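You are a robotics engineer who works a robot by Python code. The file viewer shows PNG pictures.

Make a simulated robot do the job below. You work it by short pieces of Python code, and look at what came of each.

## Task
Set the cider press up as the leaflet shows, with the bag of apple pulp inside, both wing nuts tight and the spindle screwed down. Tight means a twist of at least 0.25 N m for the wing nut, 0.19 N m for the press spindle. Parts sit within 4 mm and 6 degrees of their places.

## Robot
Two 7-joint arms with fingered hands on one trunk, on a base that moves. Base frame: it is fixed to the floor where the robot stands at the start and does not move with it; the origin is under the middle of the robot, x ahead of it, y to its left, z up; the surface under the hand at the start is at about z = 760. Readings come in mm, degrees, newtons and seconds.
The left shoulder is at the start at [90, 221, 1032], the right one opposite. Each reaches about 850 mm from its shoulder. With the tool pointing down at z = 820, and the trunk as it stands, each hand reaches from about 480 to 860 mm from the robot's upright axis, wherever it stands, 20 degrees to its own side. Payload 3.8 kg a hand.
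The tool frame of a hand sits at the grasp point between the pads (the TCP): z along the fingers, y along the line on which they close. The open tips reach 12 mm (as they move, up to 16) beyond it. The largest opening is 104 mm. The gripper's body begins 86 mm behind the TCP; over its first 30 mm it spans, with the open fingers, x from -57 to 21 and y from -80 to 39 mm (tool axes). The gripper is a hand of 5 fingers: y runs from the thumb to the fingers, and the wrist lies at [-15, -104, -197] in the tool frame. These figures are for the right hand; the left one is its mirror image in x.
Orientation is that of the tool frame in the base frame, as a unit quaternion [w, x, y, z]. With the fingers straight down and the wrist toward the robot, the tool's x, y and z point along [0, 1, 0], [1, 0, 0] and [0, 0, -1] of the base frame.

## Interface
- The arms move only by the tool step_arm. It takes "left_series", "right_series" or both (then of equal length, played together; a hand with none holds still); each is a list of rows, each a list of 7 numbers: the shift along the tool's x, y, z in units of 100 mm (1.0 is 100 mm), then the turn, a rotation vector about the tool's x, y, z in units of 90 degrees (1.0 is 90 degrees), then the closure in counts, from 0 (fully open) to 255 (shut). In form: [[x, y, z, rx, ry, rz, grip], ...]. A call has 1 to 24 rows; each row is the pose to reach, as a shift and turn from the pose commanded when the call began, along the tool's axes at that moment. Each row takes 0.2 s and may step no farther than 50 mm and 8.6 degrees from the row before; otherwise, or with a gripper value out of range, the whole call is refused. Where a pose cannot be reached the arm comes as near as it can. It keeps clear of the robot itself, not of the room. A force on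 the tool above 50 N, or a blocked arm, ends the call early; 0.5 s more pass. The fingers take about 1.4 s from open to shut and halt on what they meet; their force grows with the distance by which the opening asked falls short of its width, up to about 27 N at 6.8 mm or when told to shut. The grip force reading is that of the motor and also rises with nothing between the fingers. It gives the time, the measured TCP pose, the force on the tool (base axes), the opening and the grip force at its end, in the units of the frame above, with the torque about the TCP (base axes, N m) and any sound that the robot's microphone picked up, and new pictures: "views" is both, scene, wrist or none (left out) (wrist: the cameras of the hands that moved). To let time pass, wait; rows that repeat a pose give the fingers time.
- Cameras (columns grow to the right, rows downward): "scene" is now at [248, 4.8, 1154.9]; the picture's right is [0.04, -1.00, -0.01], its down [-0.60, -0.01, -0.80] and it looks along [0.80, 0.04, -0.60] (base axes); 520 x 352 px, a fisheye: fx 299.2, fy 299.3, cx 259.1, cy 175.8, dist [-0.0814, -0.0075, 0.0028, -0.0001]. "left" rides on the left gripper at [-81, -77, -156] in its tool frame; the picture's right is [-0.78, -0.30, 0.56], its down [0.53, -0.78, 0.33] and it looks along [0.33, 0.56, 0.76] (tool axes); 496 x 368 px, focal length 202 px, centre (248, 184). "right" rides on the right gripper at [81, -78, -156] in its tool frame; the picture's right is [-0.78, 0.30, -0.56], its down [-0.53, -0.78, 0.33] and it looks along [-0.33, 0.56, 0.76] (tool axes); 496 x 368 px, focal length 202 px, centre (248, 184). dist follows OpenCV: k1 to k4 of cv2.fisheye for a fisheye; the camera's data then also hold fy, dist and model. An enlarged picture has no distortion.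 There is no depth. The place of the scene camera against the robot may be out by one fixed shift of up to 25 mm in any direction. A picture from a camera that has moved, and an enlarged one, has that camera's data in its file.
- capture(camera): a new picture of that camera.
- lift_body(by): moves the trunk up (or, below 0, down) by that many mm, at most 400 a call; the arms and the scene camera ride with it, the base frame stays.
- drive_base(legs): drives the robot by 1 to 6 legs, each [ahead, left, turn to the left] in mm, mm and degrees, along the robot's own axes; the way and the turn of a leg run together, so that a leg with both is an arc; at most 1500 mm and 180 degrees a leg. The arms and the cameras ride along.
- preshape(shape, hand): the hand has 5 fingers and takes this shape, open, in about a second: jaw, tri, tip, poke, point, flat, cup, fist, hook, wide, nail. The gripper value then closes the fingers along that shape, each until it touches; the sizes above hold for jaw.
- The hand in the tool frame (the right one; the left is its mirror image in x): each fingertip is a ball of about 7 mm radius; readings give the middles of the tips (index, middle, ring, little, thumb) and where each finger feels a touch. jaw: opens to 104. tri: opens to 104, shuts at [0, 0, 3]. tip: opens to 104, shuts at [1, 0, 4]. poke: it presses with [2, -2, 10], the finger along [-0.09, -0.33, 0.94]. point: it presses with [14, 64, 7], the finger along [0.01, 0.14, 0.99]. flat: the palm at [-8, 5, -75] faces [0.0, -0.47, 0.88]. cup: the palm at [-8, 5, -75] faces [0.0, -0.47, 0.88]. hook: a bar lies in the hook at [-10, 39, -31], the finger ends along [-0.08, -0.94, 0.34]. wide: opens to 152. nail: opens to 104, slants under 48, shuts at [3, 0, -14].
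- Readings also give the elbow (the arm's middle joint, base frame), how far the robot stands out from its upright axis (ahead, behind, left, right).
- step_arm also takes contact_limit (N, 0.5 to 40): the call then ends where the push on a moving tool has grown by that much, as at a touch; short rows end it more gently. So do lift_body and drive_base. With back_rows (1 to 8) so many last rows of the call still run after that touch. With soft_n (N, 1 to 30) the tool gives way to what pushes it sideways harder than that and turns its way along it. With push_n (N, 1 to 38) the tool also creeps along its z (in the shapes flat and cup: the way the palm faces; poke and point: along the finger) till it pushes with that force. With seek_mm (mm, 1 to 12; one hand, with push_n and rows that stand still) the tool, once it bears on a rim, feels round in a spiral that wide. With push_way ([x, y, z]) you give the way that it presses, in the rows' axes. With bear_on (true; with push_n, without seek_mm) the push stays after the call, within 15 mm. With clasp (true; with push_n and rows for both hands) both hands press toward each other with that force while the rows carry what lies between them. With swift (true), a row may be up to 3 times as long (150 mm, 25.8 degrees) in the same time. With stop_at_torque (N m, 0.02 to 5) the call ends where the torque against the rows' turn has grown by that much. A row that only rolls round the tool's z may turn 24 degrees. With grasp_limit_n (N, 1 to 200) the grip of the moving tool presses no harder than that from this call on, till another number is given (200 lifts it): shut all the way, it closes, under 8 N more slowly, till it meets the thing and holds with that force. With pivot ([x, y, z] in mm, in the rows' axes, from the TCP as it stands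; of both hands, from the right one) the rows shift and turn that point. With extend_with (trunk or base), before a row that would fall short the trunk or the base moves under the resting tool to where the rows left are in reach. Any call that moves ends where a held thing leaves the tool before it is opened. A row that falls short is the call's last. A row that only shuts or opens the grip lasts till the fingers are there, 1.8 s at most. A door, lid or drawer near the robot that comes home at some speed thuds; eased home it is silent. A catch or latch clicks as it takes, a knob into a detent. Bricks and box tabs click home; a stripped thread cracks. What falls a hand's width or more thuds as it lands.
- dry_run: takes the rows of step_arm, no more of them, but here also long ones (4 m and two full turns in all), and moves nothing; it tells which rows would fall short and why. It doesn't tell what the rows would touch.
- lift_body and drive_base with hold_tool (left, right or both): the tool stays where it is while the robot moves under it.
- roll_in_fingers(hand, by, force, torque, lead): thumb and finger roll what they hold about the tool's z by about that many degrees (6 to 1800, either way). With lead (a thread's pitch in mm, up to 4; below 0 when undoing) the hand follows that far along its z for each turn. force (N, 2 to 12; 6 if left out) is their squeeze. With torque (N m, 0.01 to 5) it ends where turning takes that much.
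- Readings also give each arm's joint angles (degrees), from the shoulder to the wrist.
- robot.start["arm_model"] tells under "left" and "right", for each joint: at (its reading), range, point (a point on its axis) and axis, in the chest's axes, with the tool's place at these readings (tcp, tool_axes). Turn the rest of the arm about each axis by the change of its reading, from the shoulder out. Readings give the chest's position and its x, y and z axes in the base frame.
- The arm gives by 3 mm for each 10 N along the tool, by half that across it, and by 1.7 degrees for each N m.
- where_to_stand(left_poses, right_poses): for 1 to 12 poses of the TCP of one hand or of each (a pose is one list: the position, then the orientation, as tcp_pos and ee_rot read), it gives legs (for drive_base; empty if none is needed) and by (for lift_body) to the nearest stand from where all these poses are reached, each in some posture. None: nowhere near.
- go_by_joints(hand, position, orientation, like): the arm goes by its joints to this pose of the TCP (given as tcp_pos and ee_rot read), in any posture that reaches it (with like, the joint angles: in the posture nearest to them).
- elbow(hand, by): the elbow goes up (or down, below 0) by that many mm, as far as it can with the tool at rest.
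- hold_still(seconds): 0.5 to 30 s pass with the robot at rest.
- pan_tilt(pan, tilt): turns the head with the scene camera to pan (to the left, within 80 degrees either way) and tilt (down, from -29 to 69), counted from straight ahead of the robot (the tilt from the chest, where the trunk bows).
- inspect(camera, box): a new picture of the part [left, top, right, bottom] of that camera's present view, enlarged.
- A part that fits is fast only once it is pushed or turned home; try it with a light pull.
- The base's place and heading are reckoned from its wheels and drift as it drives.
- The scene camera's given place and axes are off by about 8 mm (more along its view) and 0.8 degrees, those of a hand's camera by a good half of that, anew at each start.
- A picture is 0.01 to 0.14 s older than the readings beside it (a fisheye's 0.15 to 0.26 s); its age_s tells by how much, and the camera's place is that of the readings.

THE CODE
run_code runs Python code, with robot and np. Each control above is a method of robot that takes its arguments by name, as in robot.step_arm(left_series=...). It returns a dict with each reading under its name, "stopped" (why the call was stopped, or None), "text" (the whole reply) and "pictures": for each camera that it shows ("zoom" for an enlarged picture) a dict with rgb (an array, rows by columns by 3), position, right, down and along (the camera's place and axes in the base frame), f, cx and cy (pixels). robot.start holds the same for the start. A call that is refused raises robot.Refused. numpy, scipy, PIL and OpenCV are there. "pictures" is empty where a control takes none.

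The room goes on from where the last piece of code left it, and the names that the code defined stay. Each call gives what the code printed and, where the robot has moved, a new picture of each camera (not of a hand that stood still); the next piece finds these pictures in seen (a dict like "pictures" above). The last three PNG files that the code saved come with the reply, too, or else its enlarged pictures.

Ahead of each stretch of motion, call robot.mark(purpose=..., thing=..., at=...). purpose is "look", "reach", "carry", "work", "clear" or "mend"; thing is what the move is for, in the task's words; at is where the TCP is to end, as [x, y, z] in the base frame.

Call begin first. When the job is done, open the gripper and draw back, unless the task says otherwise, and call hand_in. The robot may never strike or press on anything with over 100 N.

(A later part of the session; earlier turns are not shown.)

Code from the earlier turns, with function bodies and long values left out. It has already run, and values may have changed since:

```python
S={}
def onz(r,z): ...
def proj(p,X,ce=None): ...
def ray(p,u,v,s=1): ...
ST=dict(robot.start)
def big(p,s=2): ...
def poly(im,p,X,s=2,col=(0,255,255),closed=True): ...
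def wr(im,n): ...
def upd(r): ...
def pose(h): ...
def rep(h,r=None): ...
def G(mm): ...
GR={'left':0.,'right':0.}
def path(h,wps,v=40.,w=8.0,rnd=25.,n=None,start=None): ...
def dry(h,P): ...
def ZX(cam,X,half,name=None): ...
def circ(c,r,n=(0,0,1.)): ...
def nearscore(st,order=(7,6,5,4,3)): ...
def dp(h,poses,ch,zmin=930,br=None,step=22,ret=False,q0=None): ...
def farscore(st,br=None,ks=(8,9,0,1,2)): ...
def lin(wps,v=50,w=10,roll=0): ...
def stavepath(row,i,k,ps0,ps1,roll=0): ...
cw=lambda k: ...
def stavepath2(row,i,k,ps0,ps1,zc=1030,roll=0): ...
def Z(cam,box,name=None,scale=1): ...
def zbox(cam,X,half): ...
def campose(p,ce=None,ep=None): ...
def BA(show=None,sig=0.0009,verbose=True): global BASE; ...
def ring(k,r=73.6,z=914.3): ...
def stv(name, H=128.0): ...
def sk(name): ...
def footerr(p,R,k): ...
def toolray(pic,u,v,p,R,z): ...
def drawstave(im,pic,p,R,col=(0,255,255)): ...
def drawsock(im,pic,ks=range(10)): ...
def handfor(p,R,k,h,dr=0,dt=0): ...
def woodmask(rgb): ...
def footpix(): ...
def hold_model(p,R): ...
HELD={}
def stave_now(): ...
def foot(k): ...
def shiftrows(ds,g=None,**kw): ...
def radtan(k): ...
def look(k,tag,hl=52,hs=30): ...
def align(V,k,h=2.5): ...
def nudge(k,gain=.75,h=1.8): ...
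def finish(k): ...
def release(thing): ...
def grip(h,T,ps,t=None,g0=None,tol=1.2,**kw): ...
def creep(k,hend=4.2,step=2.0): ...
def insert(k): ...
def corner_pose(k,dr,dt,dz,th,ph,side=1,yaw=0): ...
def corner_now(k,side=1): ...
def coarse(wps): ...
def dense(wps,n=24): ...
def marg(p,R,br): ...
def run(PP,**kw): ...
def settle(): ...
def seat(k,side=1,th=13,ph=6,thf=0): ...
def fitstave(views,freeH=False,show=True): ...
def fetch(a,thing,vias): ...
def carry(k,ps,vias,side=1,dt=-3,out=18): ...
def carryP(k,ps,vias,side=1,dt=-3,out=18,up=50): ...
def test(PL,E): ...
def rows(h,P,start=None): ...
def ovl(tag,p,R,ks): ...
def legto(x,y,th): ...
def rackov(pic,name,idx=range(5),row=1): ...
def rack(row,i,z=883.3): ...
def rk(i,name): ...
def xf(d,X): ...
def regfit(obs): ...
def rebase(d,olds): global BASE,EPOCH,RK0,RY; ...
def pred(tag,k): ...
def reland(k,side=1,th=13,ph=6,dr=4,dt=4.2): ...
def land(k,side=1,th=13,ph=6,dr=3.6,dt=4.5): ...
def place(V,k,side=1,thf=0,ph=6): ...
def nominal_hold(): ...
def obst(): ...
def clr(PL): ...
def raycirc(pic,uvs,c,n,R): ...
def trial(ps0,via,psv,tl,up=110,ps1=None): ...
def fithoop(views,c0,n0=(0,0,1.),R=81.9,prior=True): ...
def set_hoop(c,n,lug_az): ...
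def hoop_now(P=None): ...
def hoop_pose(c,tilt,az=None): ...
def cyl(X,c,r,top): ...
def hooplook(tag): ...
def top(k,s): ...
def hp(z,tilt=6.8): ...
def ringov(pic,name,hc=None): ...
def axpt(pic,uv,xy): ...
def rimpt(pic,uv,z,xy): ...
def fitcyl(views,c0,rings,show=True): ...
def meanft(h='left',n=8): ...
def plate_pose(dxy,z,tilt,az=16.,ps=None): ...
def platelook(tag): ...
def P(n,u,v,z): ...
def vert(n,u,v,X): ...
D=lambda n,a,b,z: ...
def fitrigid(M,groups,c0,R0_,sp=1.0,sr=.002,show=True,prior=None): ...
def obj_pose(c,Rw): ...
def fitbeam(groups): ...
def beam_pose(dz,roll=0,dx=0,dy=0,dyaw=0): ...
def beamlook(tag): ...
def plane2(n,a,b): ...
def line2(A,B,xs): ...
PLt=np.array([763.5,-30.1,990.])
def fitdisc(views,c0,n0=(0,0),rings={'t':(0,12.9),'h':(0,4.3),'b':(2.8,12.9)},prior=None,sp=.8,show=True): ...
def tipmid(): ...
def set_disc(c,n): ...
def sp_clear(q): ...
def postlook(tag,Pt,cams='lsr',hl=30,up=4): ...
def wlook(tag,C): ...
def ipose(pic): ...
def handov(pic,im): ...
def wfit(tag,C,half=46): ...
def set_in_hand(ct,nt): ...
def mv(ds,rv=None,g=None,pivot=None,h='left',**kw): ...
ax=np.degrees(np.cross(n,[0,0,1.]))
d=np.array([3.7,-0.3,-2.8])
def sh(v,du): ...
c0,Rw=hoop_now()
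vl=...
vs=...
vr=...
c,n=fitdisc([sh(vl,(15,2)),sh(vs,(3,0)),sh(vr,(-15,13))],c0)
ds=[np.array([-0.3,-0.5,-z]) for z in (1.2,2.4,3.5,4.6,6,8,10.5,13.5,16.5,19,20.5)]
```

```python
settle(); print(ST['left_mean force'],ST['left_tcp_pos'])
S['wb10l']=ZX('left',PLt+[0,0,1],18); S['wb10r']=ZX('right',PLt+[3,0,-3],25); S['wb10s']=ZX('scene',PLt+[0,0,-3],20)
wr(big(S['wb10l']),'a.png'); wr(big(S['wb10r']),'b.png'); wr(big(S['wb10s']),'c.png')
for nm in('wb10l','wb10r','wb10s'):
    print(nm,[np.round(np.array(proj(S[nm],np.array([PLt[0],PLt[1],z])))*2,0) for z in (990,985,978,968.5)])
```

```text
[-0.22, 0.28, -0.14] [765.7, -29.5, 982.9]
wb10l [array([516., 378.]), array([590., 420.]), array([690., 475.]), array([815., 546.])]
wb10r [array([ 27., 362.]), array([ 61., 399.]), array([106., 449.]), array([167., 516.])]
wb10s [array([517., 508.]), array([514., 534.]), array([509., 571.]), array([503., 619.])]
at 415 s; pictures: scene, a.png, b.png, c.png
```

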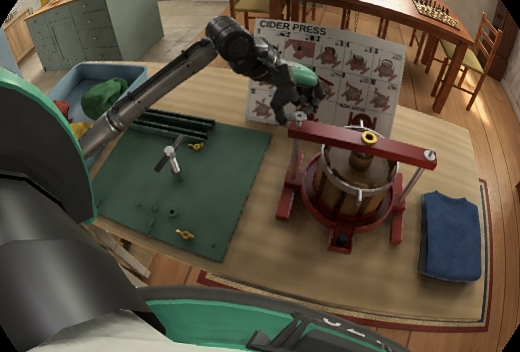

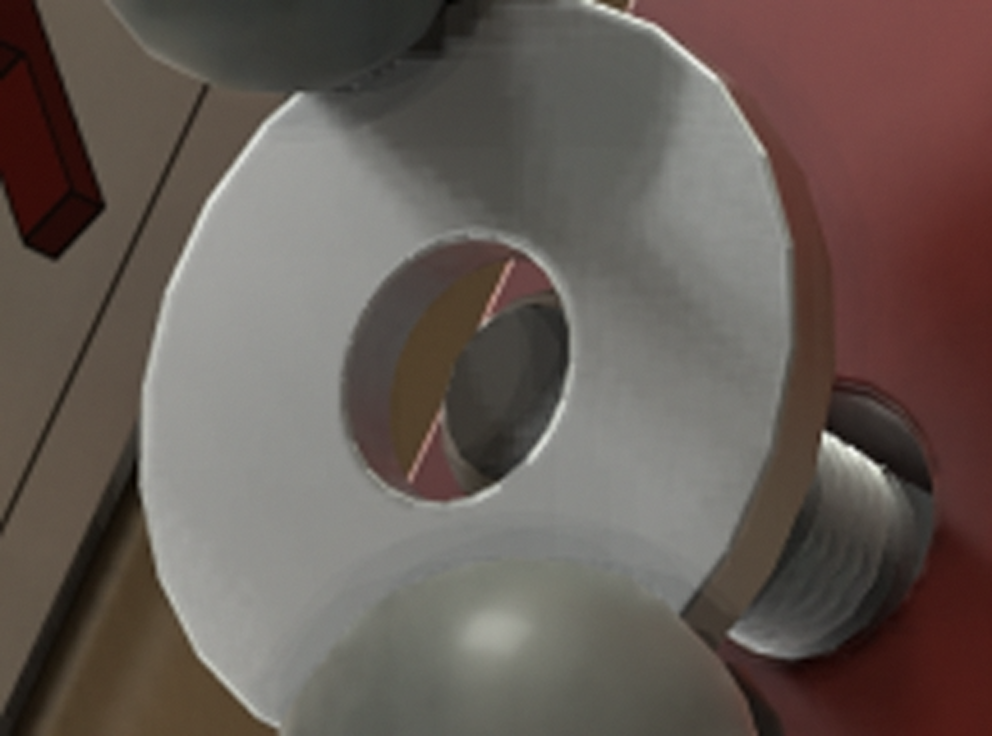

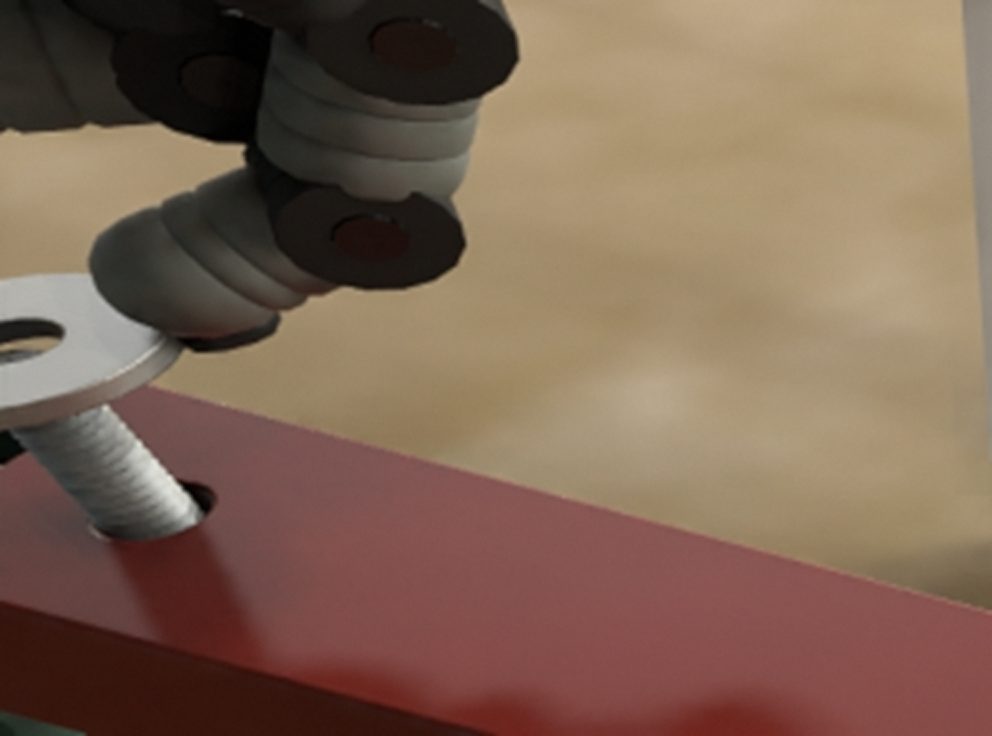

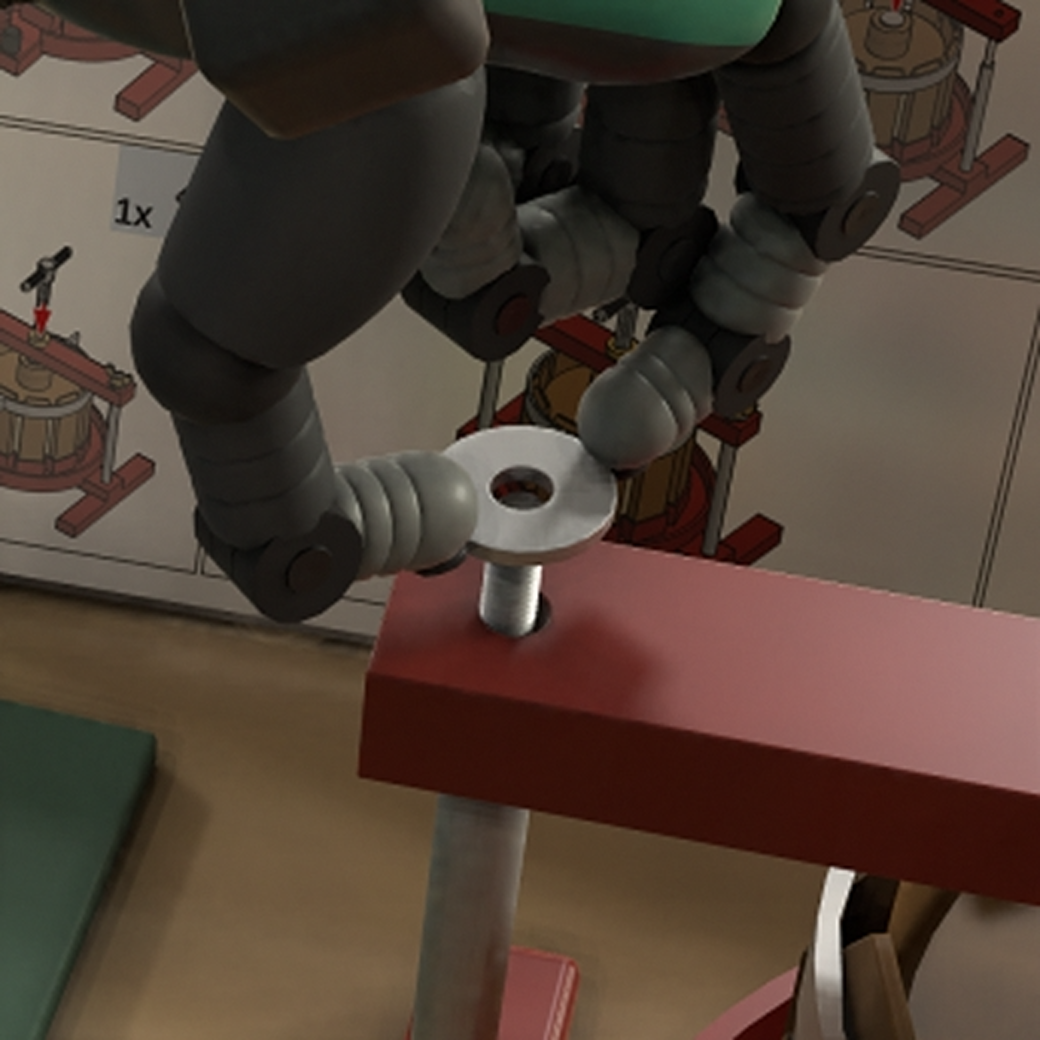

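```python
vl=(S['wb10l'],{'t':[(640,20),(715,78),(768,155),(791,250),(789,350),(773,450),(740,535),(695,598),(300,95),(210,205),(143,385),(142,490),(165,585),(205,665),(250,712)],'h':[(485,230),(545,262),(574,340),(560,420),(520,473),(445,505),(375,477),(341,390),(360,310),(410,254)],'l':[(392,400),(402,350),(440,295),(403,470)]})
vr=(S['wb10r'],{'t':[(3,280),(60,273),(168,337),(140,360),(90,385),(40,401),(3,409)],'b':[(182,350),(150,380),(90,408),(3,430)],'h':[(64,330),(30,318),(20,359)]})
vs=(S['wb10s'],{'t':[(520,426),(575,437),(615,490),(590,535),(520,551),(452,444)],'h':[(522,466),(554,487),(522,509),(490,487)]})
rings={'t':(0,12.9),'h':(0,4.3),'b':(2.8,12.9),'l':(2.8,4.3)}
c0=PLt+[0,0,3]
c,n=fitdisc([vl],c0,rings=rings); print(c-PLt)
c,n=fitdisc([sh(vl,(6,15)),sh(vs,(4,0)),sh(vr,(-10,9))],c0,rings=rings); print(c-PLt)
# tip face
tv=(S['wb10l'],{'t':[(446,400),(458,360),(490,322),(535,304),(560,308),(455,450),(485,480)]})
for rt in (2.8,3.0,3.2): print(rt,fitdisc([tv],PLt,rings={'t':(0,rt)},prior=PLt,sp=3)[0] if True else '')
```

```text
centre [764.21 -29.71 992.42] n [0.04 0.03 1.  ] tilt 3.0 rms 2.65
[0.71 0.39 2.42]
centre [764.46 -29.87 992.77] n [0.04 0.04 1.  ] tilt 3.1 rms 1.95
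[0.96 0.23 2.77]
Traceback (most recent call last):
  File "code230", line 11, in <module>
    for rt in (2.8,3.0,3.2): print(rt,fitdisc([tv],PLt,rings={'t':(0,rt)},prior=PLt,sp=3)[0] if True else '')
                                      ~~~~~~~^^^^^^^^^^^^^^^^^^^^^^^^^^^^^^^^^^^^^^^^^^^^
  File "code198", line 15, in fitdisc
    o=least_squares(lambda y:f(x0+(y-1)*sc),np.ones(len(x0)),diff_step=2e-2,loss='soft_l1');x=x0+(o.x-1)*sc
  File "code198", line 15, in <lambda>
    o=least_squares(lambda y:f(x0+(y-1)*sc),np.ones(len(x0)),diff_step=2e-2,loss='soft_l1');x=x0+(o.x-1)*sc
                             ~^^^^^^^^^^^^^
  File "code198", line 13, in f
    if prior: r.append(np.array(prior(x[:3],n)))
       ^^^^^
ValueError: The truth value of an array with more than one element is ambiguous. Use a.any() or a.all()
at 415 s; pictures: none, as the robot has not moved
```

```python
ds=[np.array([-0.6,-0.2,0.3]),np.array([-1.15,-0.35,0.2])]+[np.array([-1.15,-0.35,-z]) for z in (0.4,1.2,2.2,3.4,5,7,9.5,12.5,15.5,17.5)]
mv(ds,contact_limit=2.2)
S['wb11l']=ZX('left',PLt+[0,0,-5],24); wr(big(S['wb11l']),'a.png')
S['wb11s']=ZX('scene',PLt+[0,0,-5],20); wr(big(S['wb11s']),'b.png')
```

```text
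left t 418.1 p [764.2 -30.6 965.6] psi -44.8 tilt [-2.1  -5.09] F [-0.5, 0.0, -0.6] T [0.01, -0.01, 0.02] open 18.0 gf 2.8 q [17.1, 43.0, -21.7, 116.1, 49.3, -69.0, 6.6] stop: None
    left_touch: [[0.4, 10.5, -7.2], -, -, -, [1.0, -12.0, -6.8]] | left joints allow a turn about the tool's z of: [180.0, -80.0] | stops so far: 1
at 418 s; pictures: scene, left, a.png, b.png
```

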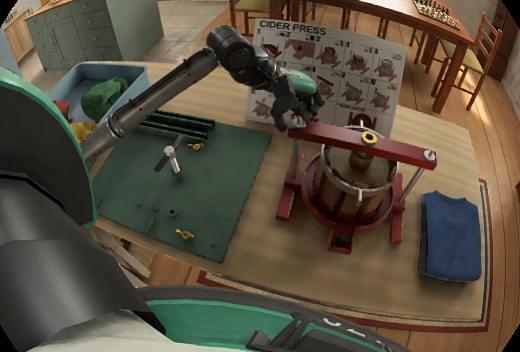

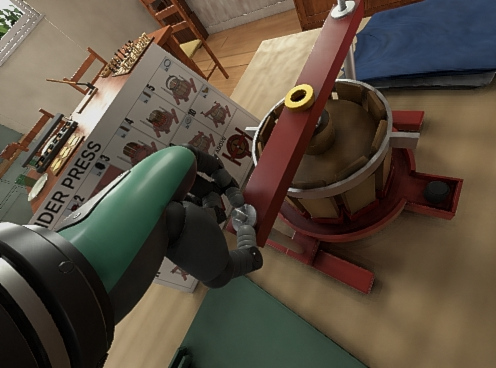

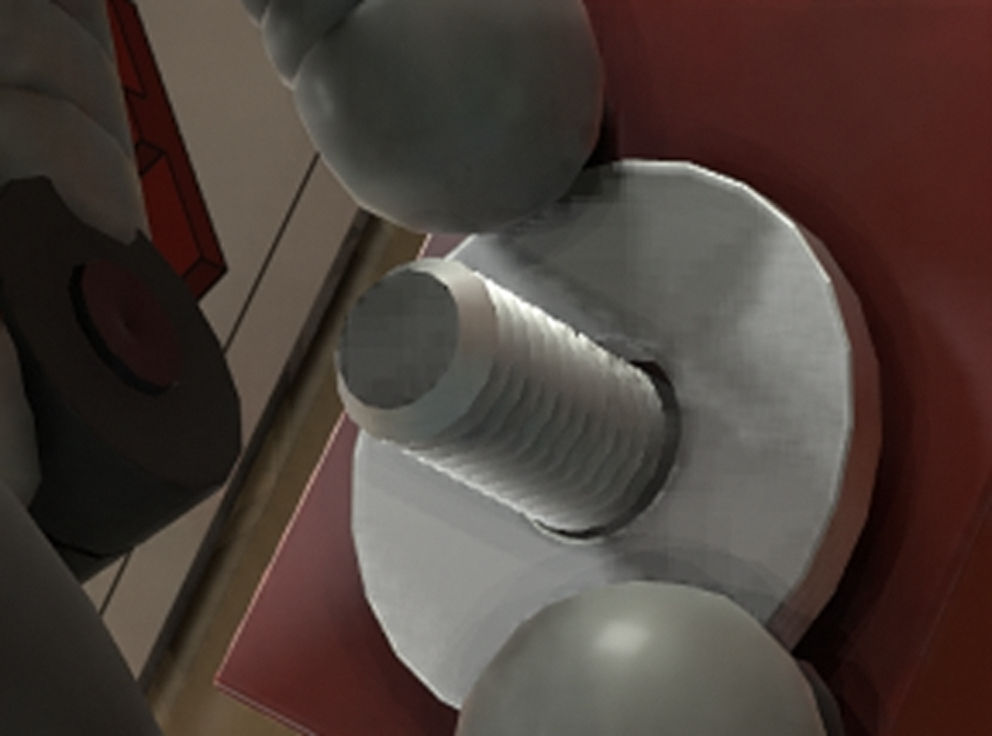

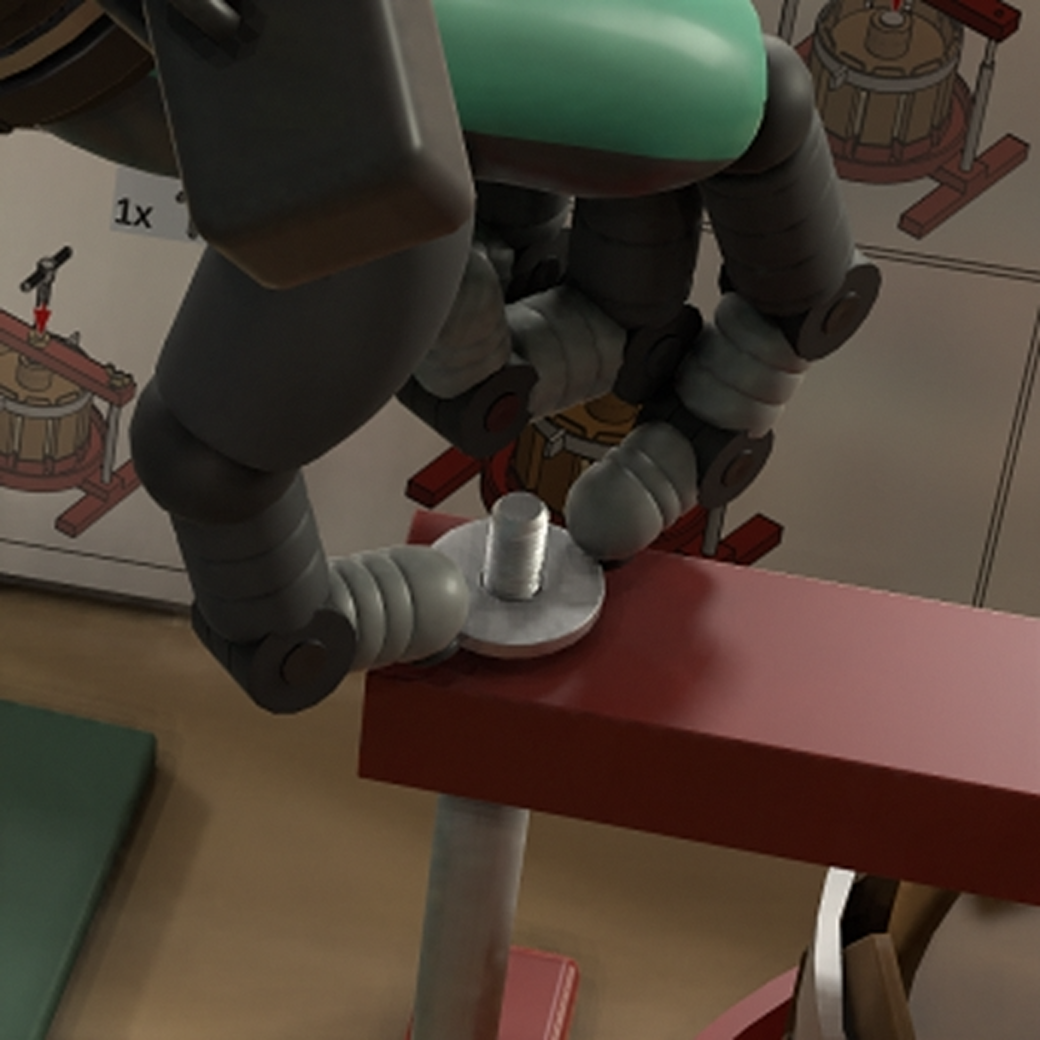

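```python
NB=np.array([817.6,231.8,768.7]); NA=np.array([573.3,170.2,768.7])
S['nB_s']=ZX('scene',NB+[0,0,10],45); S['nA_s']=ZX('scene',NA+[0,0,10],30)
wr(big(S['nB_s']),'a.png'); wr(big(S['nA_s']),'b.png')
print([k for k in S if k[0] in 'nN' or 'nut' in k.lower() or 'wing' in k.lower()])
print(list(S.keys())[-90:])
```

```text
['n0A', 'n0B', 'nB_s', 'nA_s']
['b3l', 'b3s', 'b3r', 'b4l', 'b5l', 'b5s', 'b6l', 'p1l', 'p1s', 'p2s', 'p2l', 'p3s', 'p3l', 'm1l', 'm1s', 'm1L', 'm1R', 'm1N', 'm1W', 'm1B', 'm2l', 'm2R', 'm2L', 'm2s', 'm3sL', 'm3sR', 'm3lR', 'm3lN', 'm3rR', 'm3rL', 'm4sL', 'm4sR', 'm4lR', 'm4lN', 'm5sL', 'm5sR', 'm5lR', 'm5lN', 'w0B', 'w0A', 'n0A', 'n0B', 'tub', 'w1A', 'w1s', 'w1B', 'w2l', 'w2s', 'w3l', 'w3s', 'w4l', 'w4s', 'w5l', 'w5s', 'w6l', 'w6s', 'w7l', 'w8l', 'w9l', 'w9s', 'w9r', 'wa1l', 'wa1s', 'wa1r', 'wa2l', 'wa2r', 'wa3l', 'wa3r', 'wa4l', 'wb1l', 'wb2l', 'wb3l', 'wb4l', 'wb5l', 'wb6l', 'wb7l', 'wb7s', 'wb7r', 'wb8l', 'wb8s', 'wb8r', 'wb9l', 'wb9s', 'wb10l', 'wb10r', 'wb10s', 'wb11l', 'wb11s', 'nB_s', 'nA_s']
at 418 s; pictures: a.png, b.png
```

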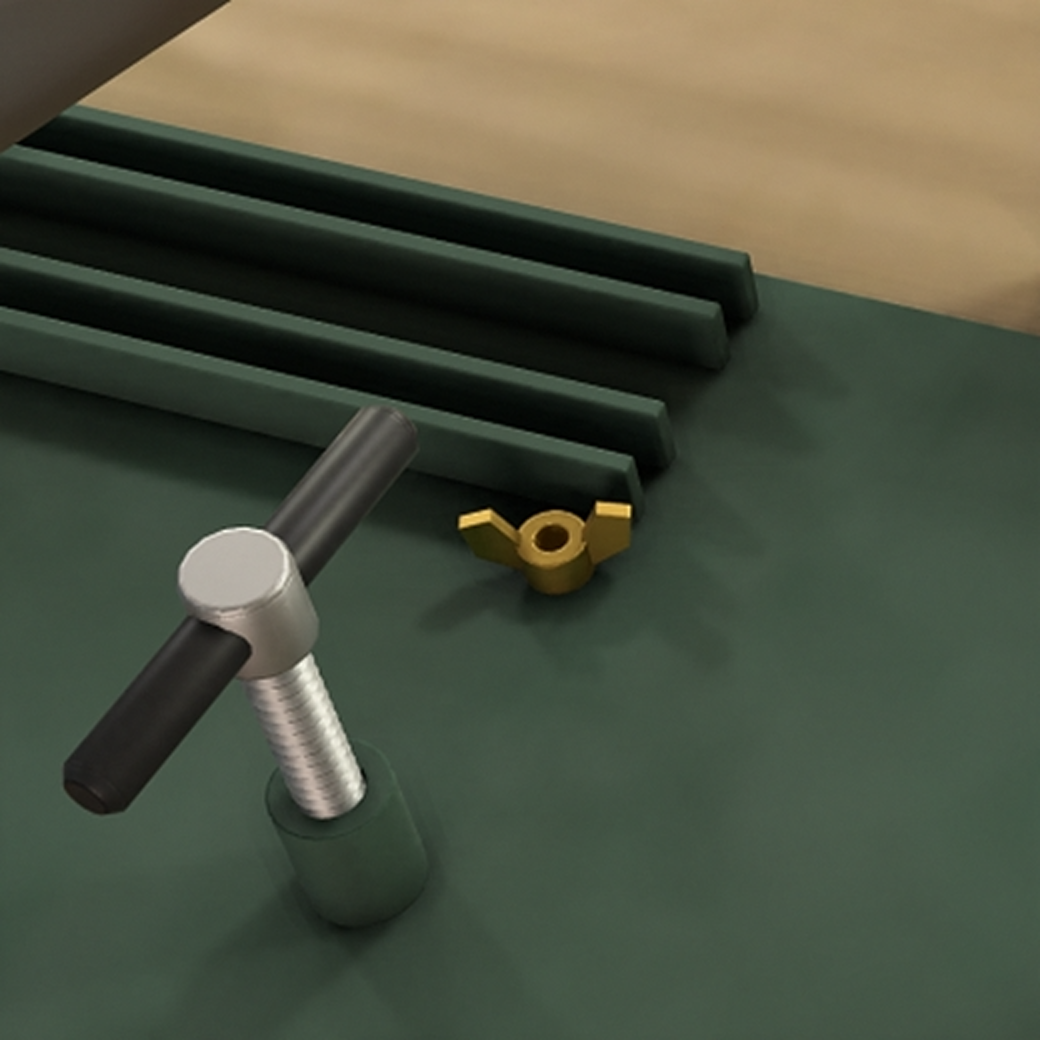

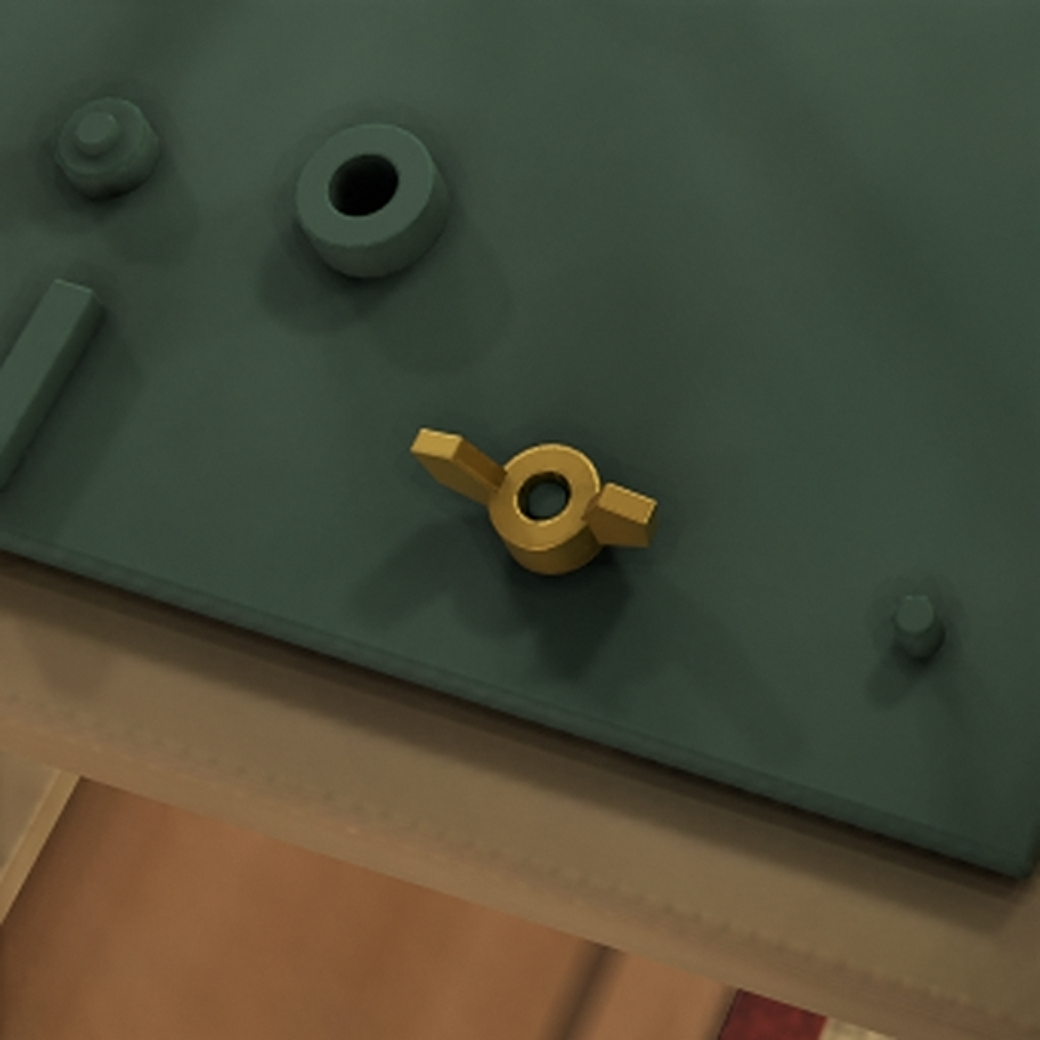

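```python
pb=S['nB_s']; pa=S['nA_s']
f=lambda p,u,v,z: np.round(onz(ray(p,u,v,2),z),1)
print('hubB',f(pb,551,536,779.7),'base front',f(pb,558,595,768.7))
for uv in [(459,515),(490,509),(461,528),(490,523),(596,502),(630,504),(597,516),(630,518)]: print('wingB',uv,f(pb,*uv,789.5))
print('rail top',f(pb,628,470,787),f(pb,632,456,787),f(pb,0,322,787),f(pb,0,309,787),'bottom',f(pb,640,520,768.7),f(pb,0,372,768.7),f(pb,450,481,768.7))
print('hubA',f(pa,544,496,779.7))
for uv in [(422,429),(461,434),(411,450),(450,459),(607,483),(657,498),(598,507),(646,523)]: print('wingA',uv,f(pa,*uv,789.5))
print('peg',f(pa,915,612,778),f(pa,922,645,768.7),'plugholder',f(pa,364,185,783))
print('Tbar',f(pb,398,428,866),f(pb,90,790,866),'head',f(pb,235,568,880))
```

```text
hubB [817.8 232.4 779.7] base front [808.5 229.4 768.7]
wingB (459, 515) [811.9 252.1 789.5]
wingB (490, 509) [815.3 245.3 789.5]
wingB (461, 528) [808.1 250.1 789.5]
wingB (490, 523) [811.1 243.7 789.5]
wingB (596, 502) [823.  220.6 789.5]
wingB (630, 504) [824.2 212.2 789.5]
wingB (597, 516) [818.8 218.8 789.5]
wingB (630, 518) [819.9 210.7 789.5]
rail top [836.6 217.5 787. ] [841.2 218.1 787. ] [849.9 394.  787. ] [854.2 396.1 787. ] bottom [836.  217.6 768.7] [848.3 400.  768.7] [838.  269.5 768.7]
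hubA [573.  170.3 779.7]
wingA (422, 429) [576.  190.1 789.5]
wingA (461, 434) [576.6 183.6 789.5]
wingA (411, 450) [572.2 190.5 789.5]
wingA (450, 459) [572.2 183.7 789.5]
wingA (607, 483) [573.9 157.5 789.5]
wingA (657, 498) [573.3 148.7 789.5]
wingA (598, 507) [569.8 157.4 789.5]
wingA (646, 523) [568.9 148.9 789.5]
peg [568.3 105.5 778. ] [566.4 105.1 768.7] plugholder [617.9 220.  783. ]
Tbar [774.  233.4 866. ] [669.8 257.5 866. ] head [719.7 243.7 880. ]
at 418 s; pictures: none, as the robot has not moved
```

```python
robot.mark(purpose='clear',thing='washer',at=[772,0,1025])
g=G(36)
mv([np.array([0,0,0.]),np.array([0,0,0.3])],g=g)
mv([np.array([0,0,8.]),np.array([0,0,28.]),np.array([2,8,48.]),np.array([8,30,58.])],g=g)
S['wb12s']=None
r=upd(robot.preshape(shape='tip',hand='left')); GR['left']=0.; rep('left',r); print(ST['left_fingertips'])
S['wb12s']=ZX('scene',PLt+[0,0,-12],20); wr(big(S['wb12s']),'a.png')
g=G(28)
pN=np.array([817.7,232.0,781.5])
wps=[(np.array([800,120,985.]),-75,(0,0),g),(np.array([819,228,915.]),-104,(0,0),g),(pN+[0,0,70],-104,(0,0),g),(pN,-104,(0,0),g)]
PL=path('left',wps,v=36,w=7)
dry('left',PL)
```

```text
left t 419.9 p [766.4 -29.3 964.9] psi -44.9 tilt [-2.06 -5.2 ] F [0.6, 0.5, 0.0] T [-0.03, -0.01, 0.03] open 36.2 gf 0.0 q [17.1, 43.1, -21.5, 115.9, 49.5, -68.9, 6.4] stop: None
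    left joints allow a turn about the tool's z of: [180.0, -80.0] | stops so far: 1
left t 421.2 p [ 775.5    1.5 1024.4] psi -44.9 tilt [-2.06 -5.2 ] F [0.0, -1.2, 0.1] T [-0.02, -0.02, 0.02] open 36.2 gf 0.0 q [20.4, 47.4, -15.5, 118.2, 57.9, -75.0, 5.8] stop: None
    left joints allow a turn about the tool's z of: [180.0, -70.0] | stops so far: 1
left t 422.1 p [ 775.5    1.5 1024.4] psi -44.9 tilt [-2.06 -5.2 ] F [-0.1, 0.0, -0.2] T [0.0, 0.02, 0.0] open 95.8 gf 0.1 q [20.5, 47.4, -15.5, 118.2, 57.8, -75.0, 5.8] stop: None
    stops so far: 1
[[-0.9, 55.8, 3.0], [8.5, -4.7, -47.4], [25.7, -6.3, -55.8], [37.1, -8.2, -62.0], [-0.9, -58.9, 2.1]]
dry left 14 every row is in reach | left fingertips at the last pose, as now bent (base frame): [[801.0, 176.0, 778.0], [824.0, 234.0, 828.0], [841.0, 232.0, 837.0], [853.0, 230.0, 843.0], [829.0, 289.0, 780.0]]
at 423 s; pictures: scene, left, a.png
```

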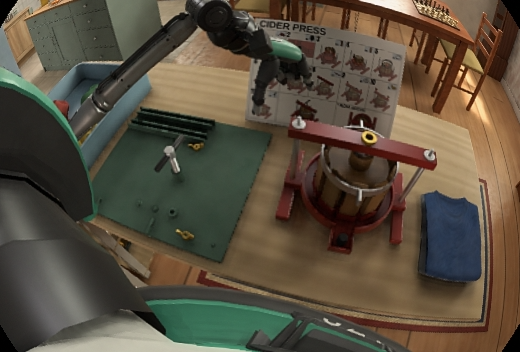

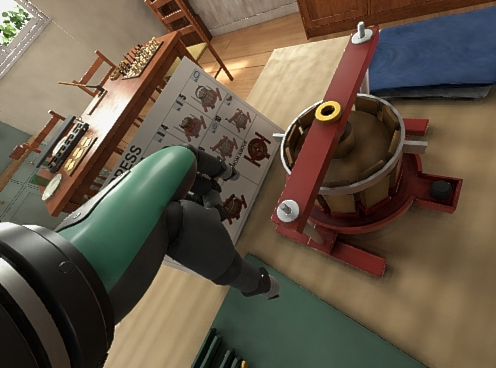

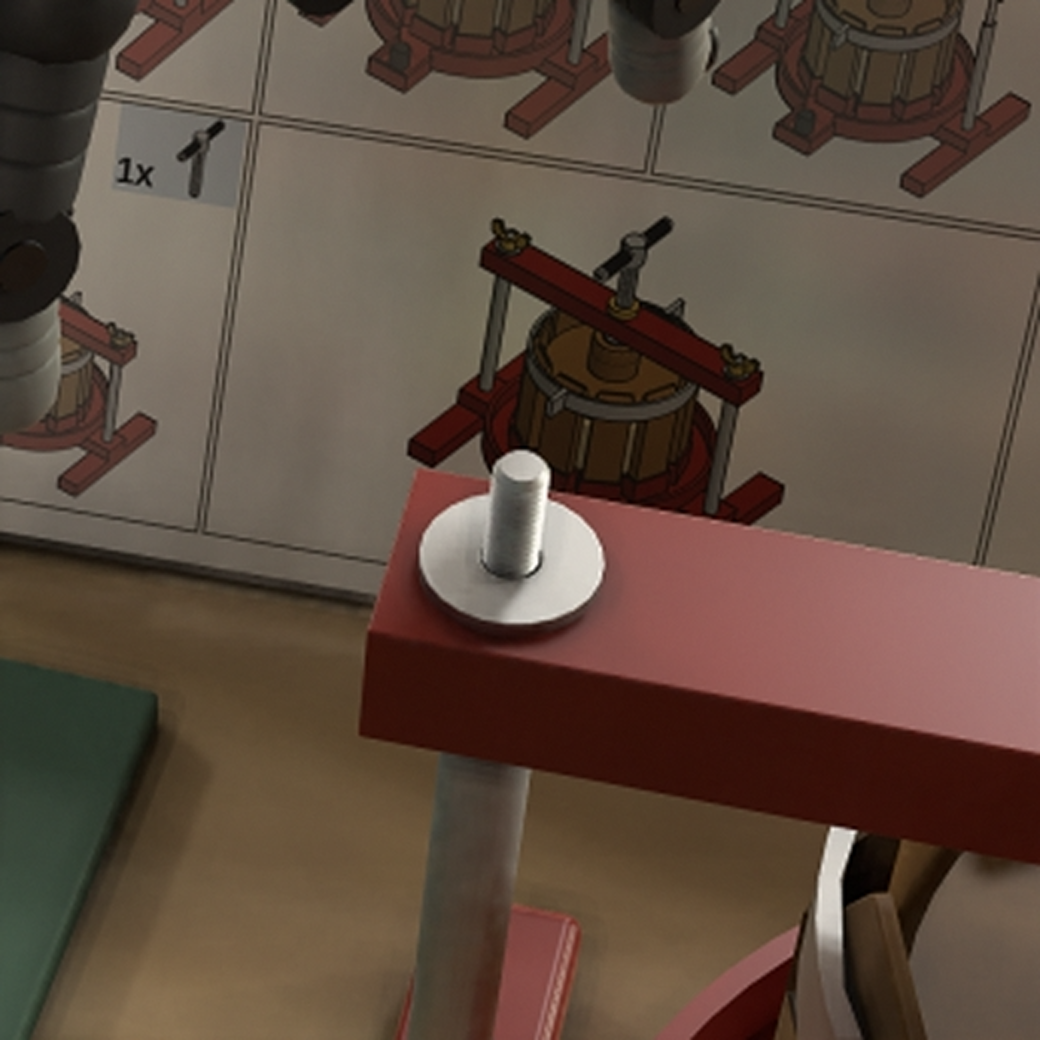

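```python
robot.mark(purpose='reach',thing='wing nut',at=[817.7,232,781.5])
wps=[(np.array([800,120,985.]),-75,(0,0),g),(np.array([819,228,915.]),-104,(0,0),g),(pN+[1,0,70],-104,(0,0),g),(pN+[1,0,30],-104,(0,0),g)]
PL=path('left',wps,v=34,w=7); PL=PL+[PL[-1]]
run({'left':PL},grasp_limit_n=12)
settle()
print(pose('left')[0],tipmid(),ST['left_fingertips'],ST['chest position'])
pic=ZX('left',NB+[0,0,20],50); S['n1l']=pic
im=big(pic); handov(pic,im); poly(im,pic,circ(np.array([817.7,232,779.7]),8.8)); wr(im,'a.png')
S['n1s']=ZX('scene',NB+[-10,0,55],70); wr(big(S['n1s']),'b.png')
```

```text
left t 426.2 p [817.  232.1 807.4] psi -104.1 tilt [ 0.07 -0.36] F [-0.2, 0.4, -0.2] T [0.03, 0.02, 0.0] open 26.9 gf 0.1 q [36.7, 41.7, -21.9, 39.6, 82.7, -89.3, -114.2] stop: None
    left joints allow a turn about the tool's z of: [20.0, -260.0] | stops so far: 1
[817.1 232.1 807.5] [816.98 231.93 803.4 ] [[-0.3, 21.7, 5.1], [8.5, -4.7, -47.4], [23.6, -6.9, -56.0], [35.7, -7.1, -61.9], [0.2, -21.3, 3.1]] [259.5, -65.5, 1280.9]
at 427 s; pictures: scene, left, a.png, b.png
```

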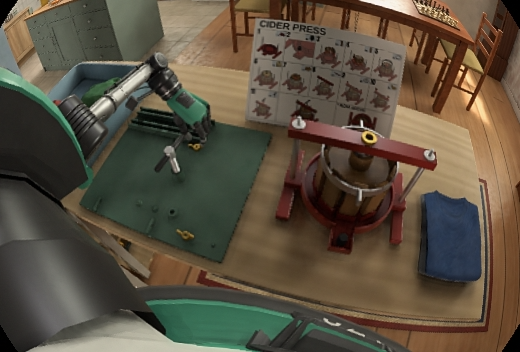

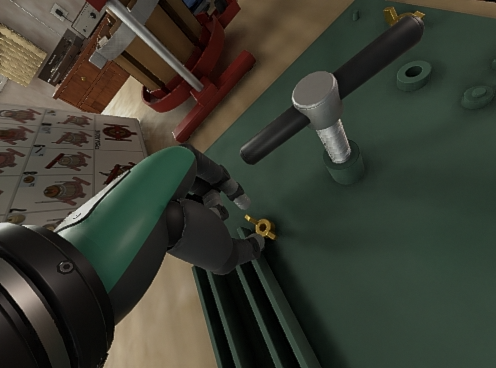

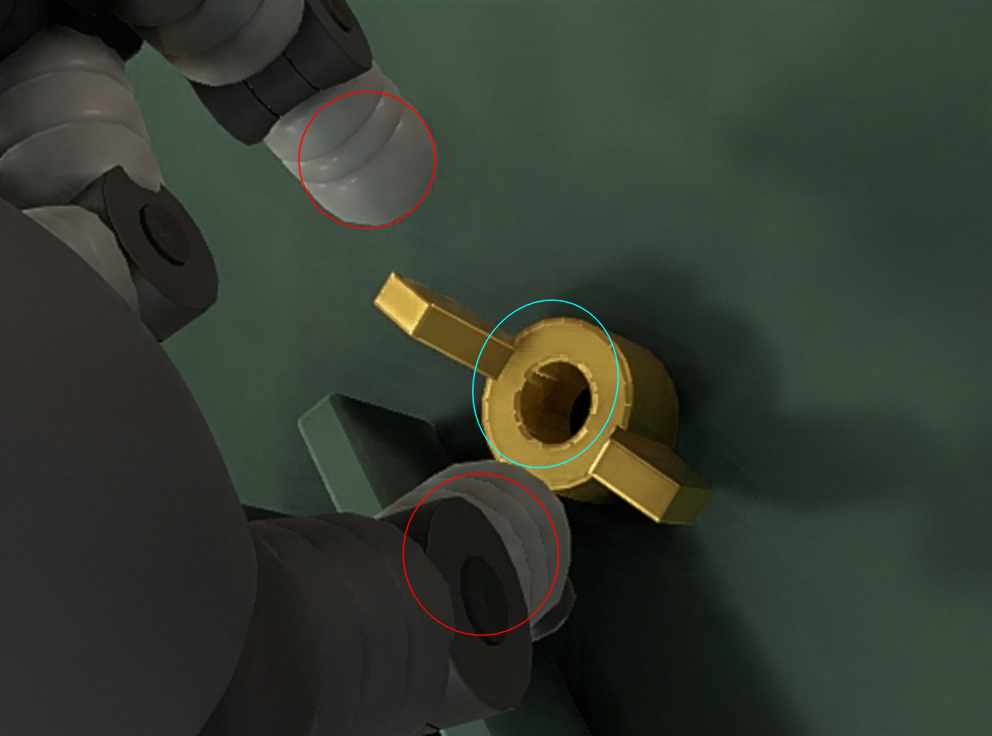

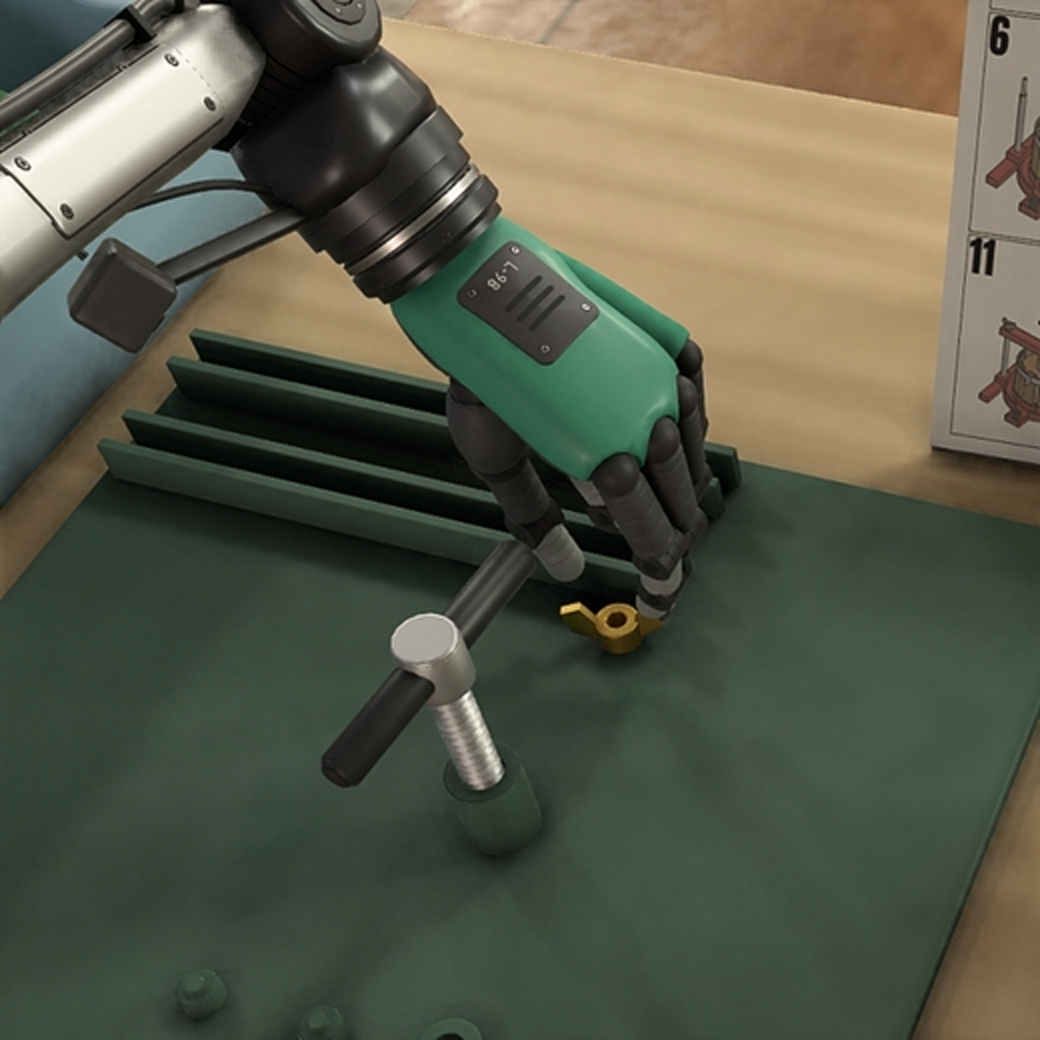

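```python
pic=S['n1l']
v=(pic,{'t':[(570,318),(620,350),(633,395),(482,410),(500,455),(555,490),(530,332)],'h':[(565,358),(597,400),(548,447),(517,405)]})
NR={'t':(0,8.8),'h':(0,4.6)}
c,n=fitdisc([v],np.array([817.7,232,779.7]),rings=NR)
print('hub on z',f(pic,557,402,779.7))
for uv in [(393,272),(375,299),(413,336),(431,308),(660,521),(682,486),(711,490),(693,524)]: print(uv,f(pic,*uv,789.5))
print('rail',f(pic,331,394,787),f(pic,300,420,787),f(pic,432,425,768.7))
p,R=ipose(pic); print('ipose',p)
print('hub tool',R.T@(f(pic,557,402,779.7)-p))
S['sp1l']=ZX('left',np.array([720,244,850.]),85); wr(big(S['sp1l']),'a.png')
```

```text
centre [817.39 235.24 780.75] n [-0.02  0.01  1.  ] tilt 1.2 rms 0.73
hub on z [817.7 234.7 779.7]
(393, 272) [821.6 215.3 789.5]
(375, 299) [825.  216.2 789.5]
(413, 336) [823.6 222.8 789.5]
(431, 308) [820.2 221.8 789.5]
(660, 521) [812.7 255.9 789.5]
(682, 486) [809.  254.8 789.5]
(711, 490) [806.9 257.  789.5]
(693, 524) [810.2 258.3 789.5]
rail [836.1 219.4 787. ] [840.8 219.  787. ] [835.3 220.4 768.7]
ipose [818.45 232.37 807.2 ]
hub tool [-1.12 -2.04 27.51]
at 427 s; pictures: a.png
```

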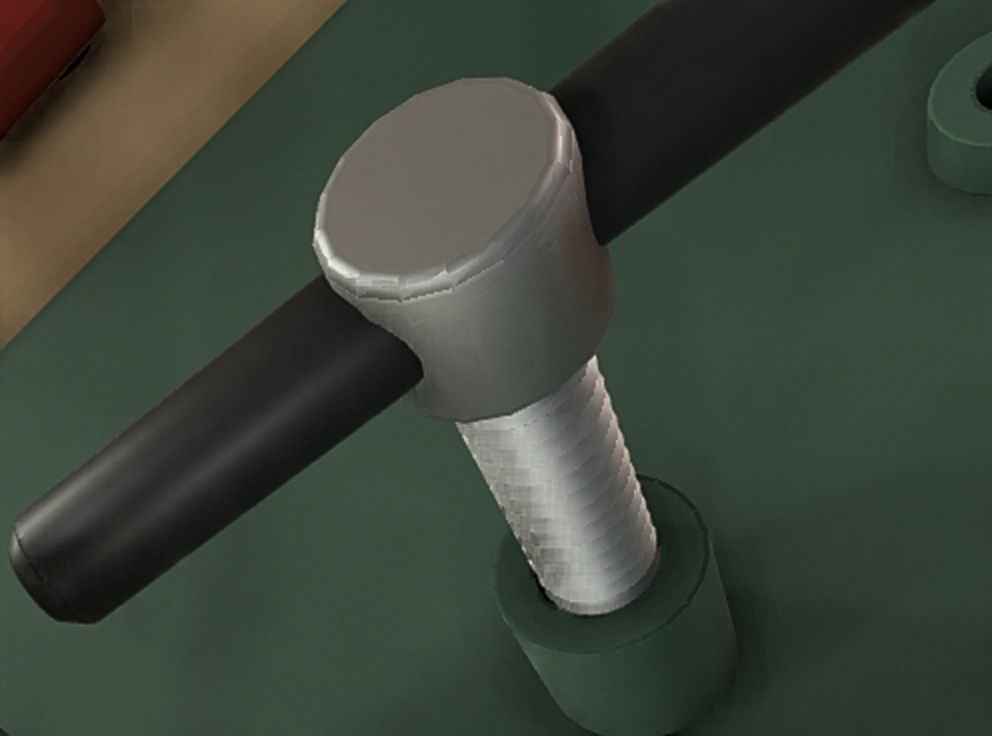

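```python
p,R=pose('left')
dxy=R@np.array([-1.3,-2.8,0]); dxy[2]=0
zs=[4,9,14,18,21.5,24,25.6]
ds=[dxy*min(1,(i+1)/2)+[0,0,-z] for i,z in enumerate(zs)]
rv=[np.array([0,0,-2.5])*min(1,(i+1)/2) for i in range(len(zs))]
mv(ds,rv=rv,contact_limit=2.5)
pic=ZX('left',tipmid(),36); S['n2l']=pic
im=big(pic); q=handov(pic,im); poly(im,pic,np.array(q),col=(255,255,0),closed=False); wr(im,'a.png')
S['n2s']=ZX('scene',NB+[0,0,15],30); wr(big(S['n2s']),'b.png')
```

```text
left t 428.5 p [816.7 234.5 786.1] psi -106.3 tilt [-0.07 -0.45] F [-0.3, 0.3, 0.5] T [-0.04, 0.01, 0.03] open 26.9 gf 0.1 q [42.6, 37.7, -24.3, 26.8, 80.0, -88.7, -122.8] stop: None
    left joints allow a turn about the tool's z of: [0.0, -250.0] | stops so far: 1
at 429 s; pictures: scene, left, a.png, b.png
```

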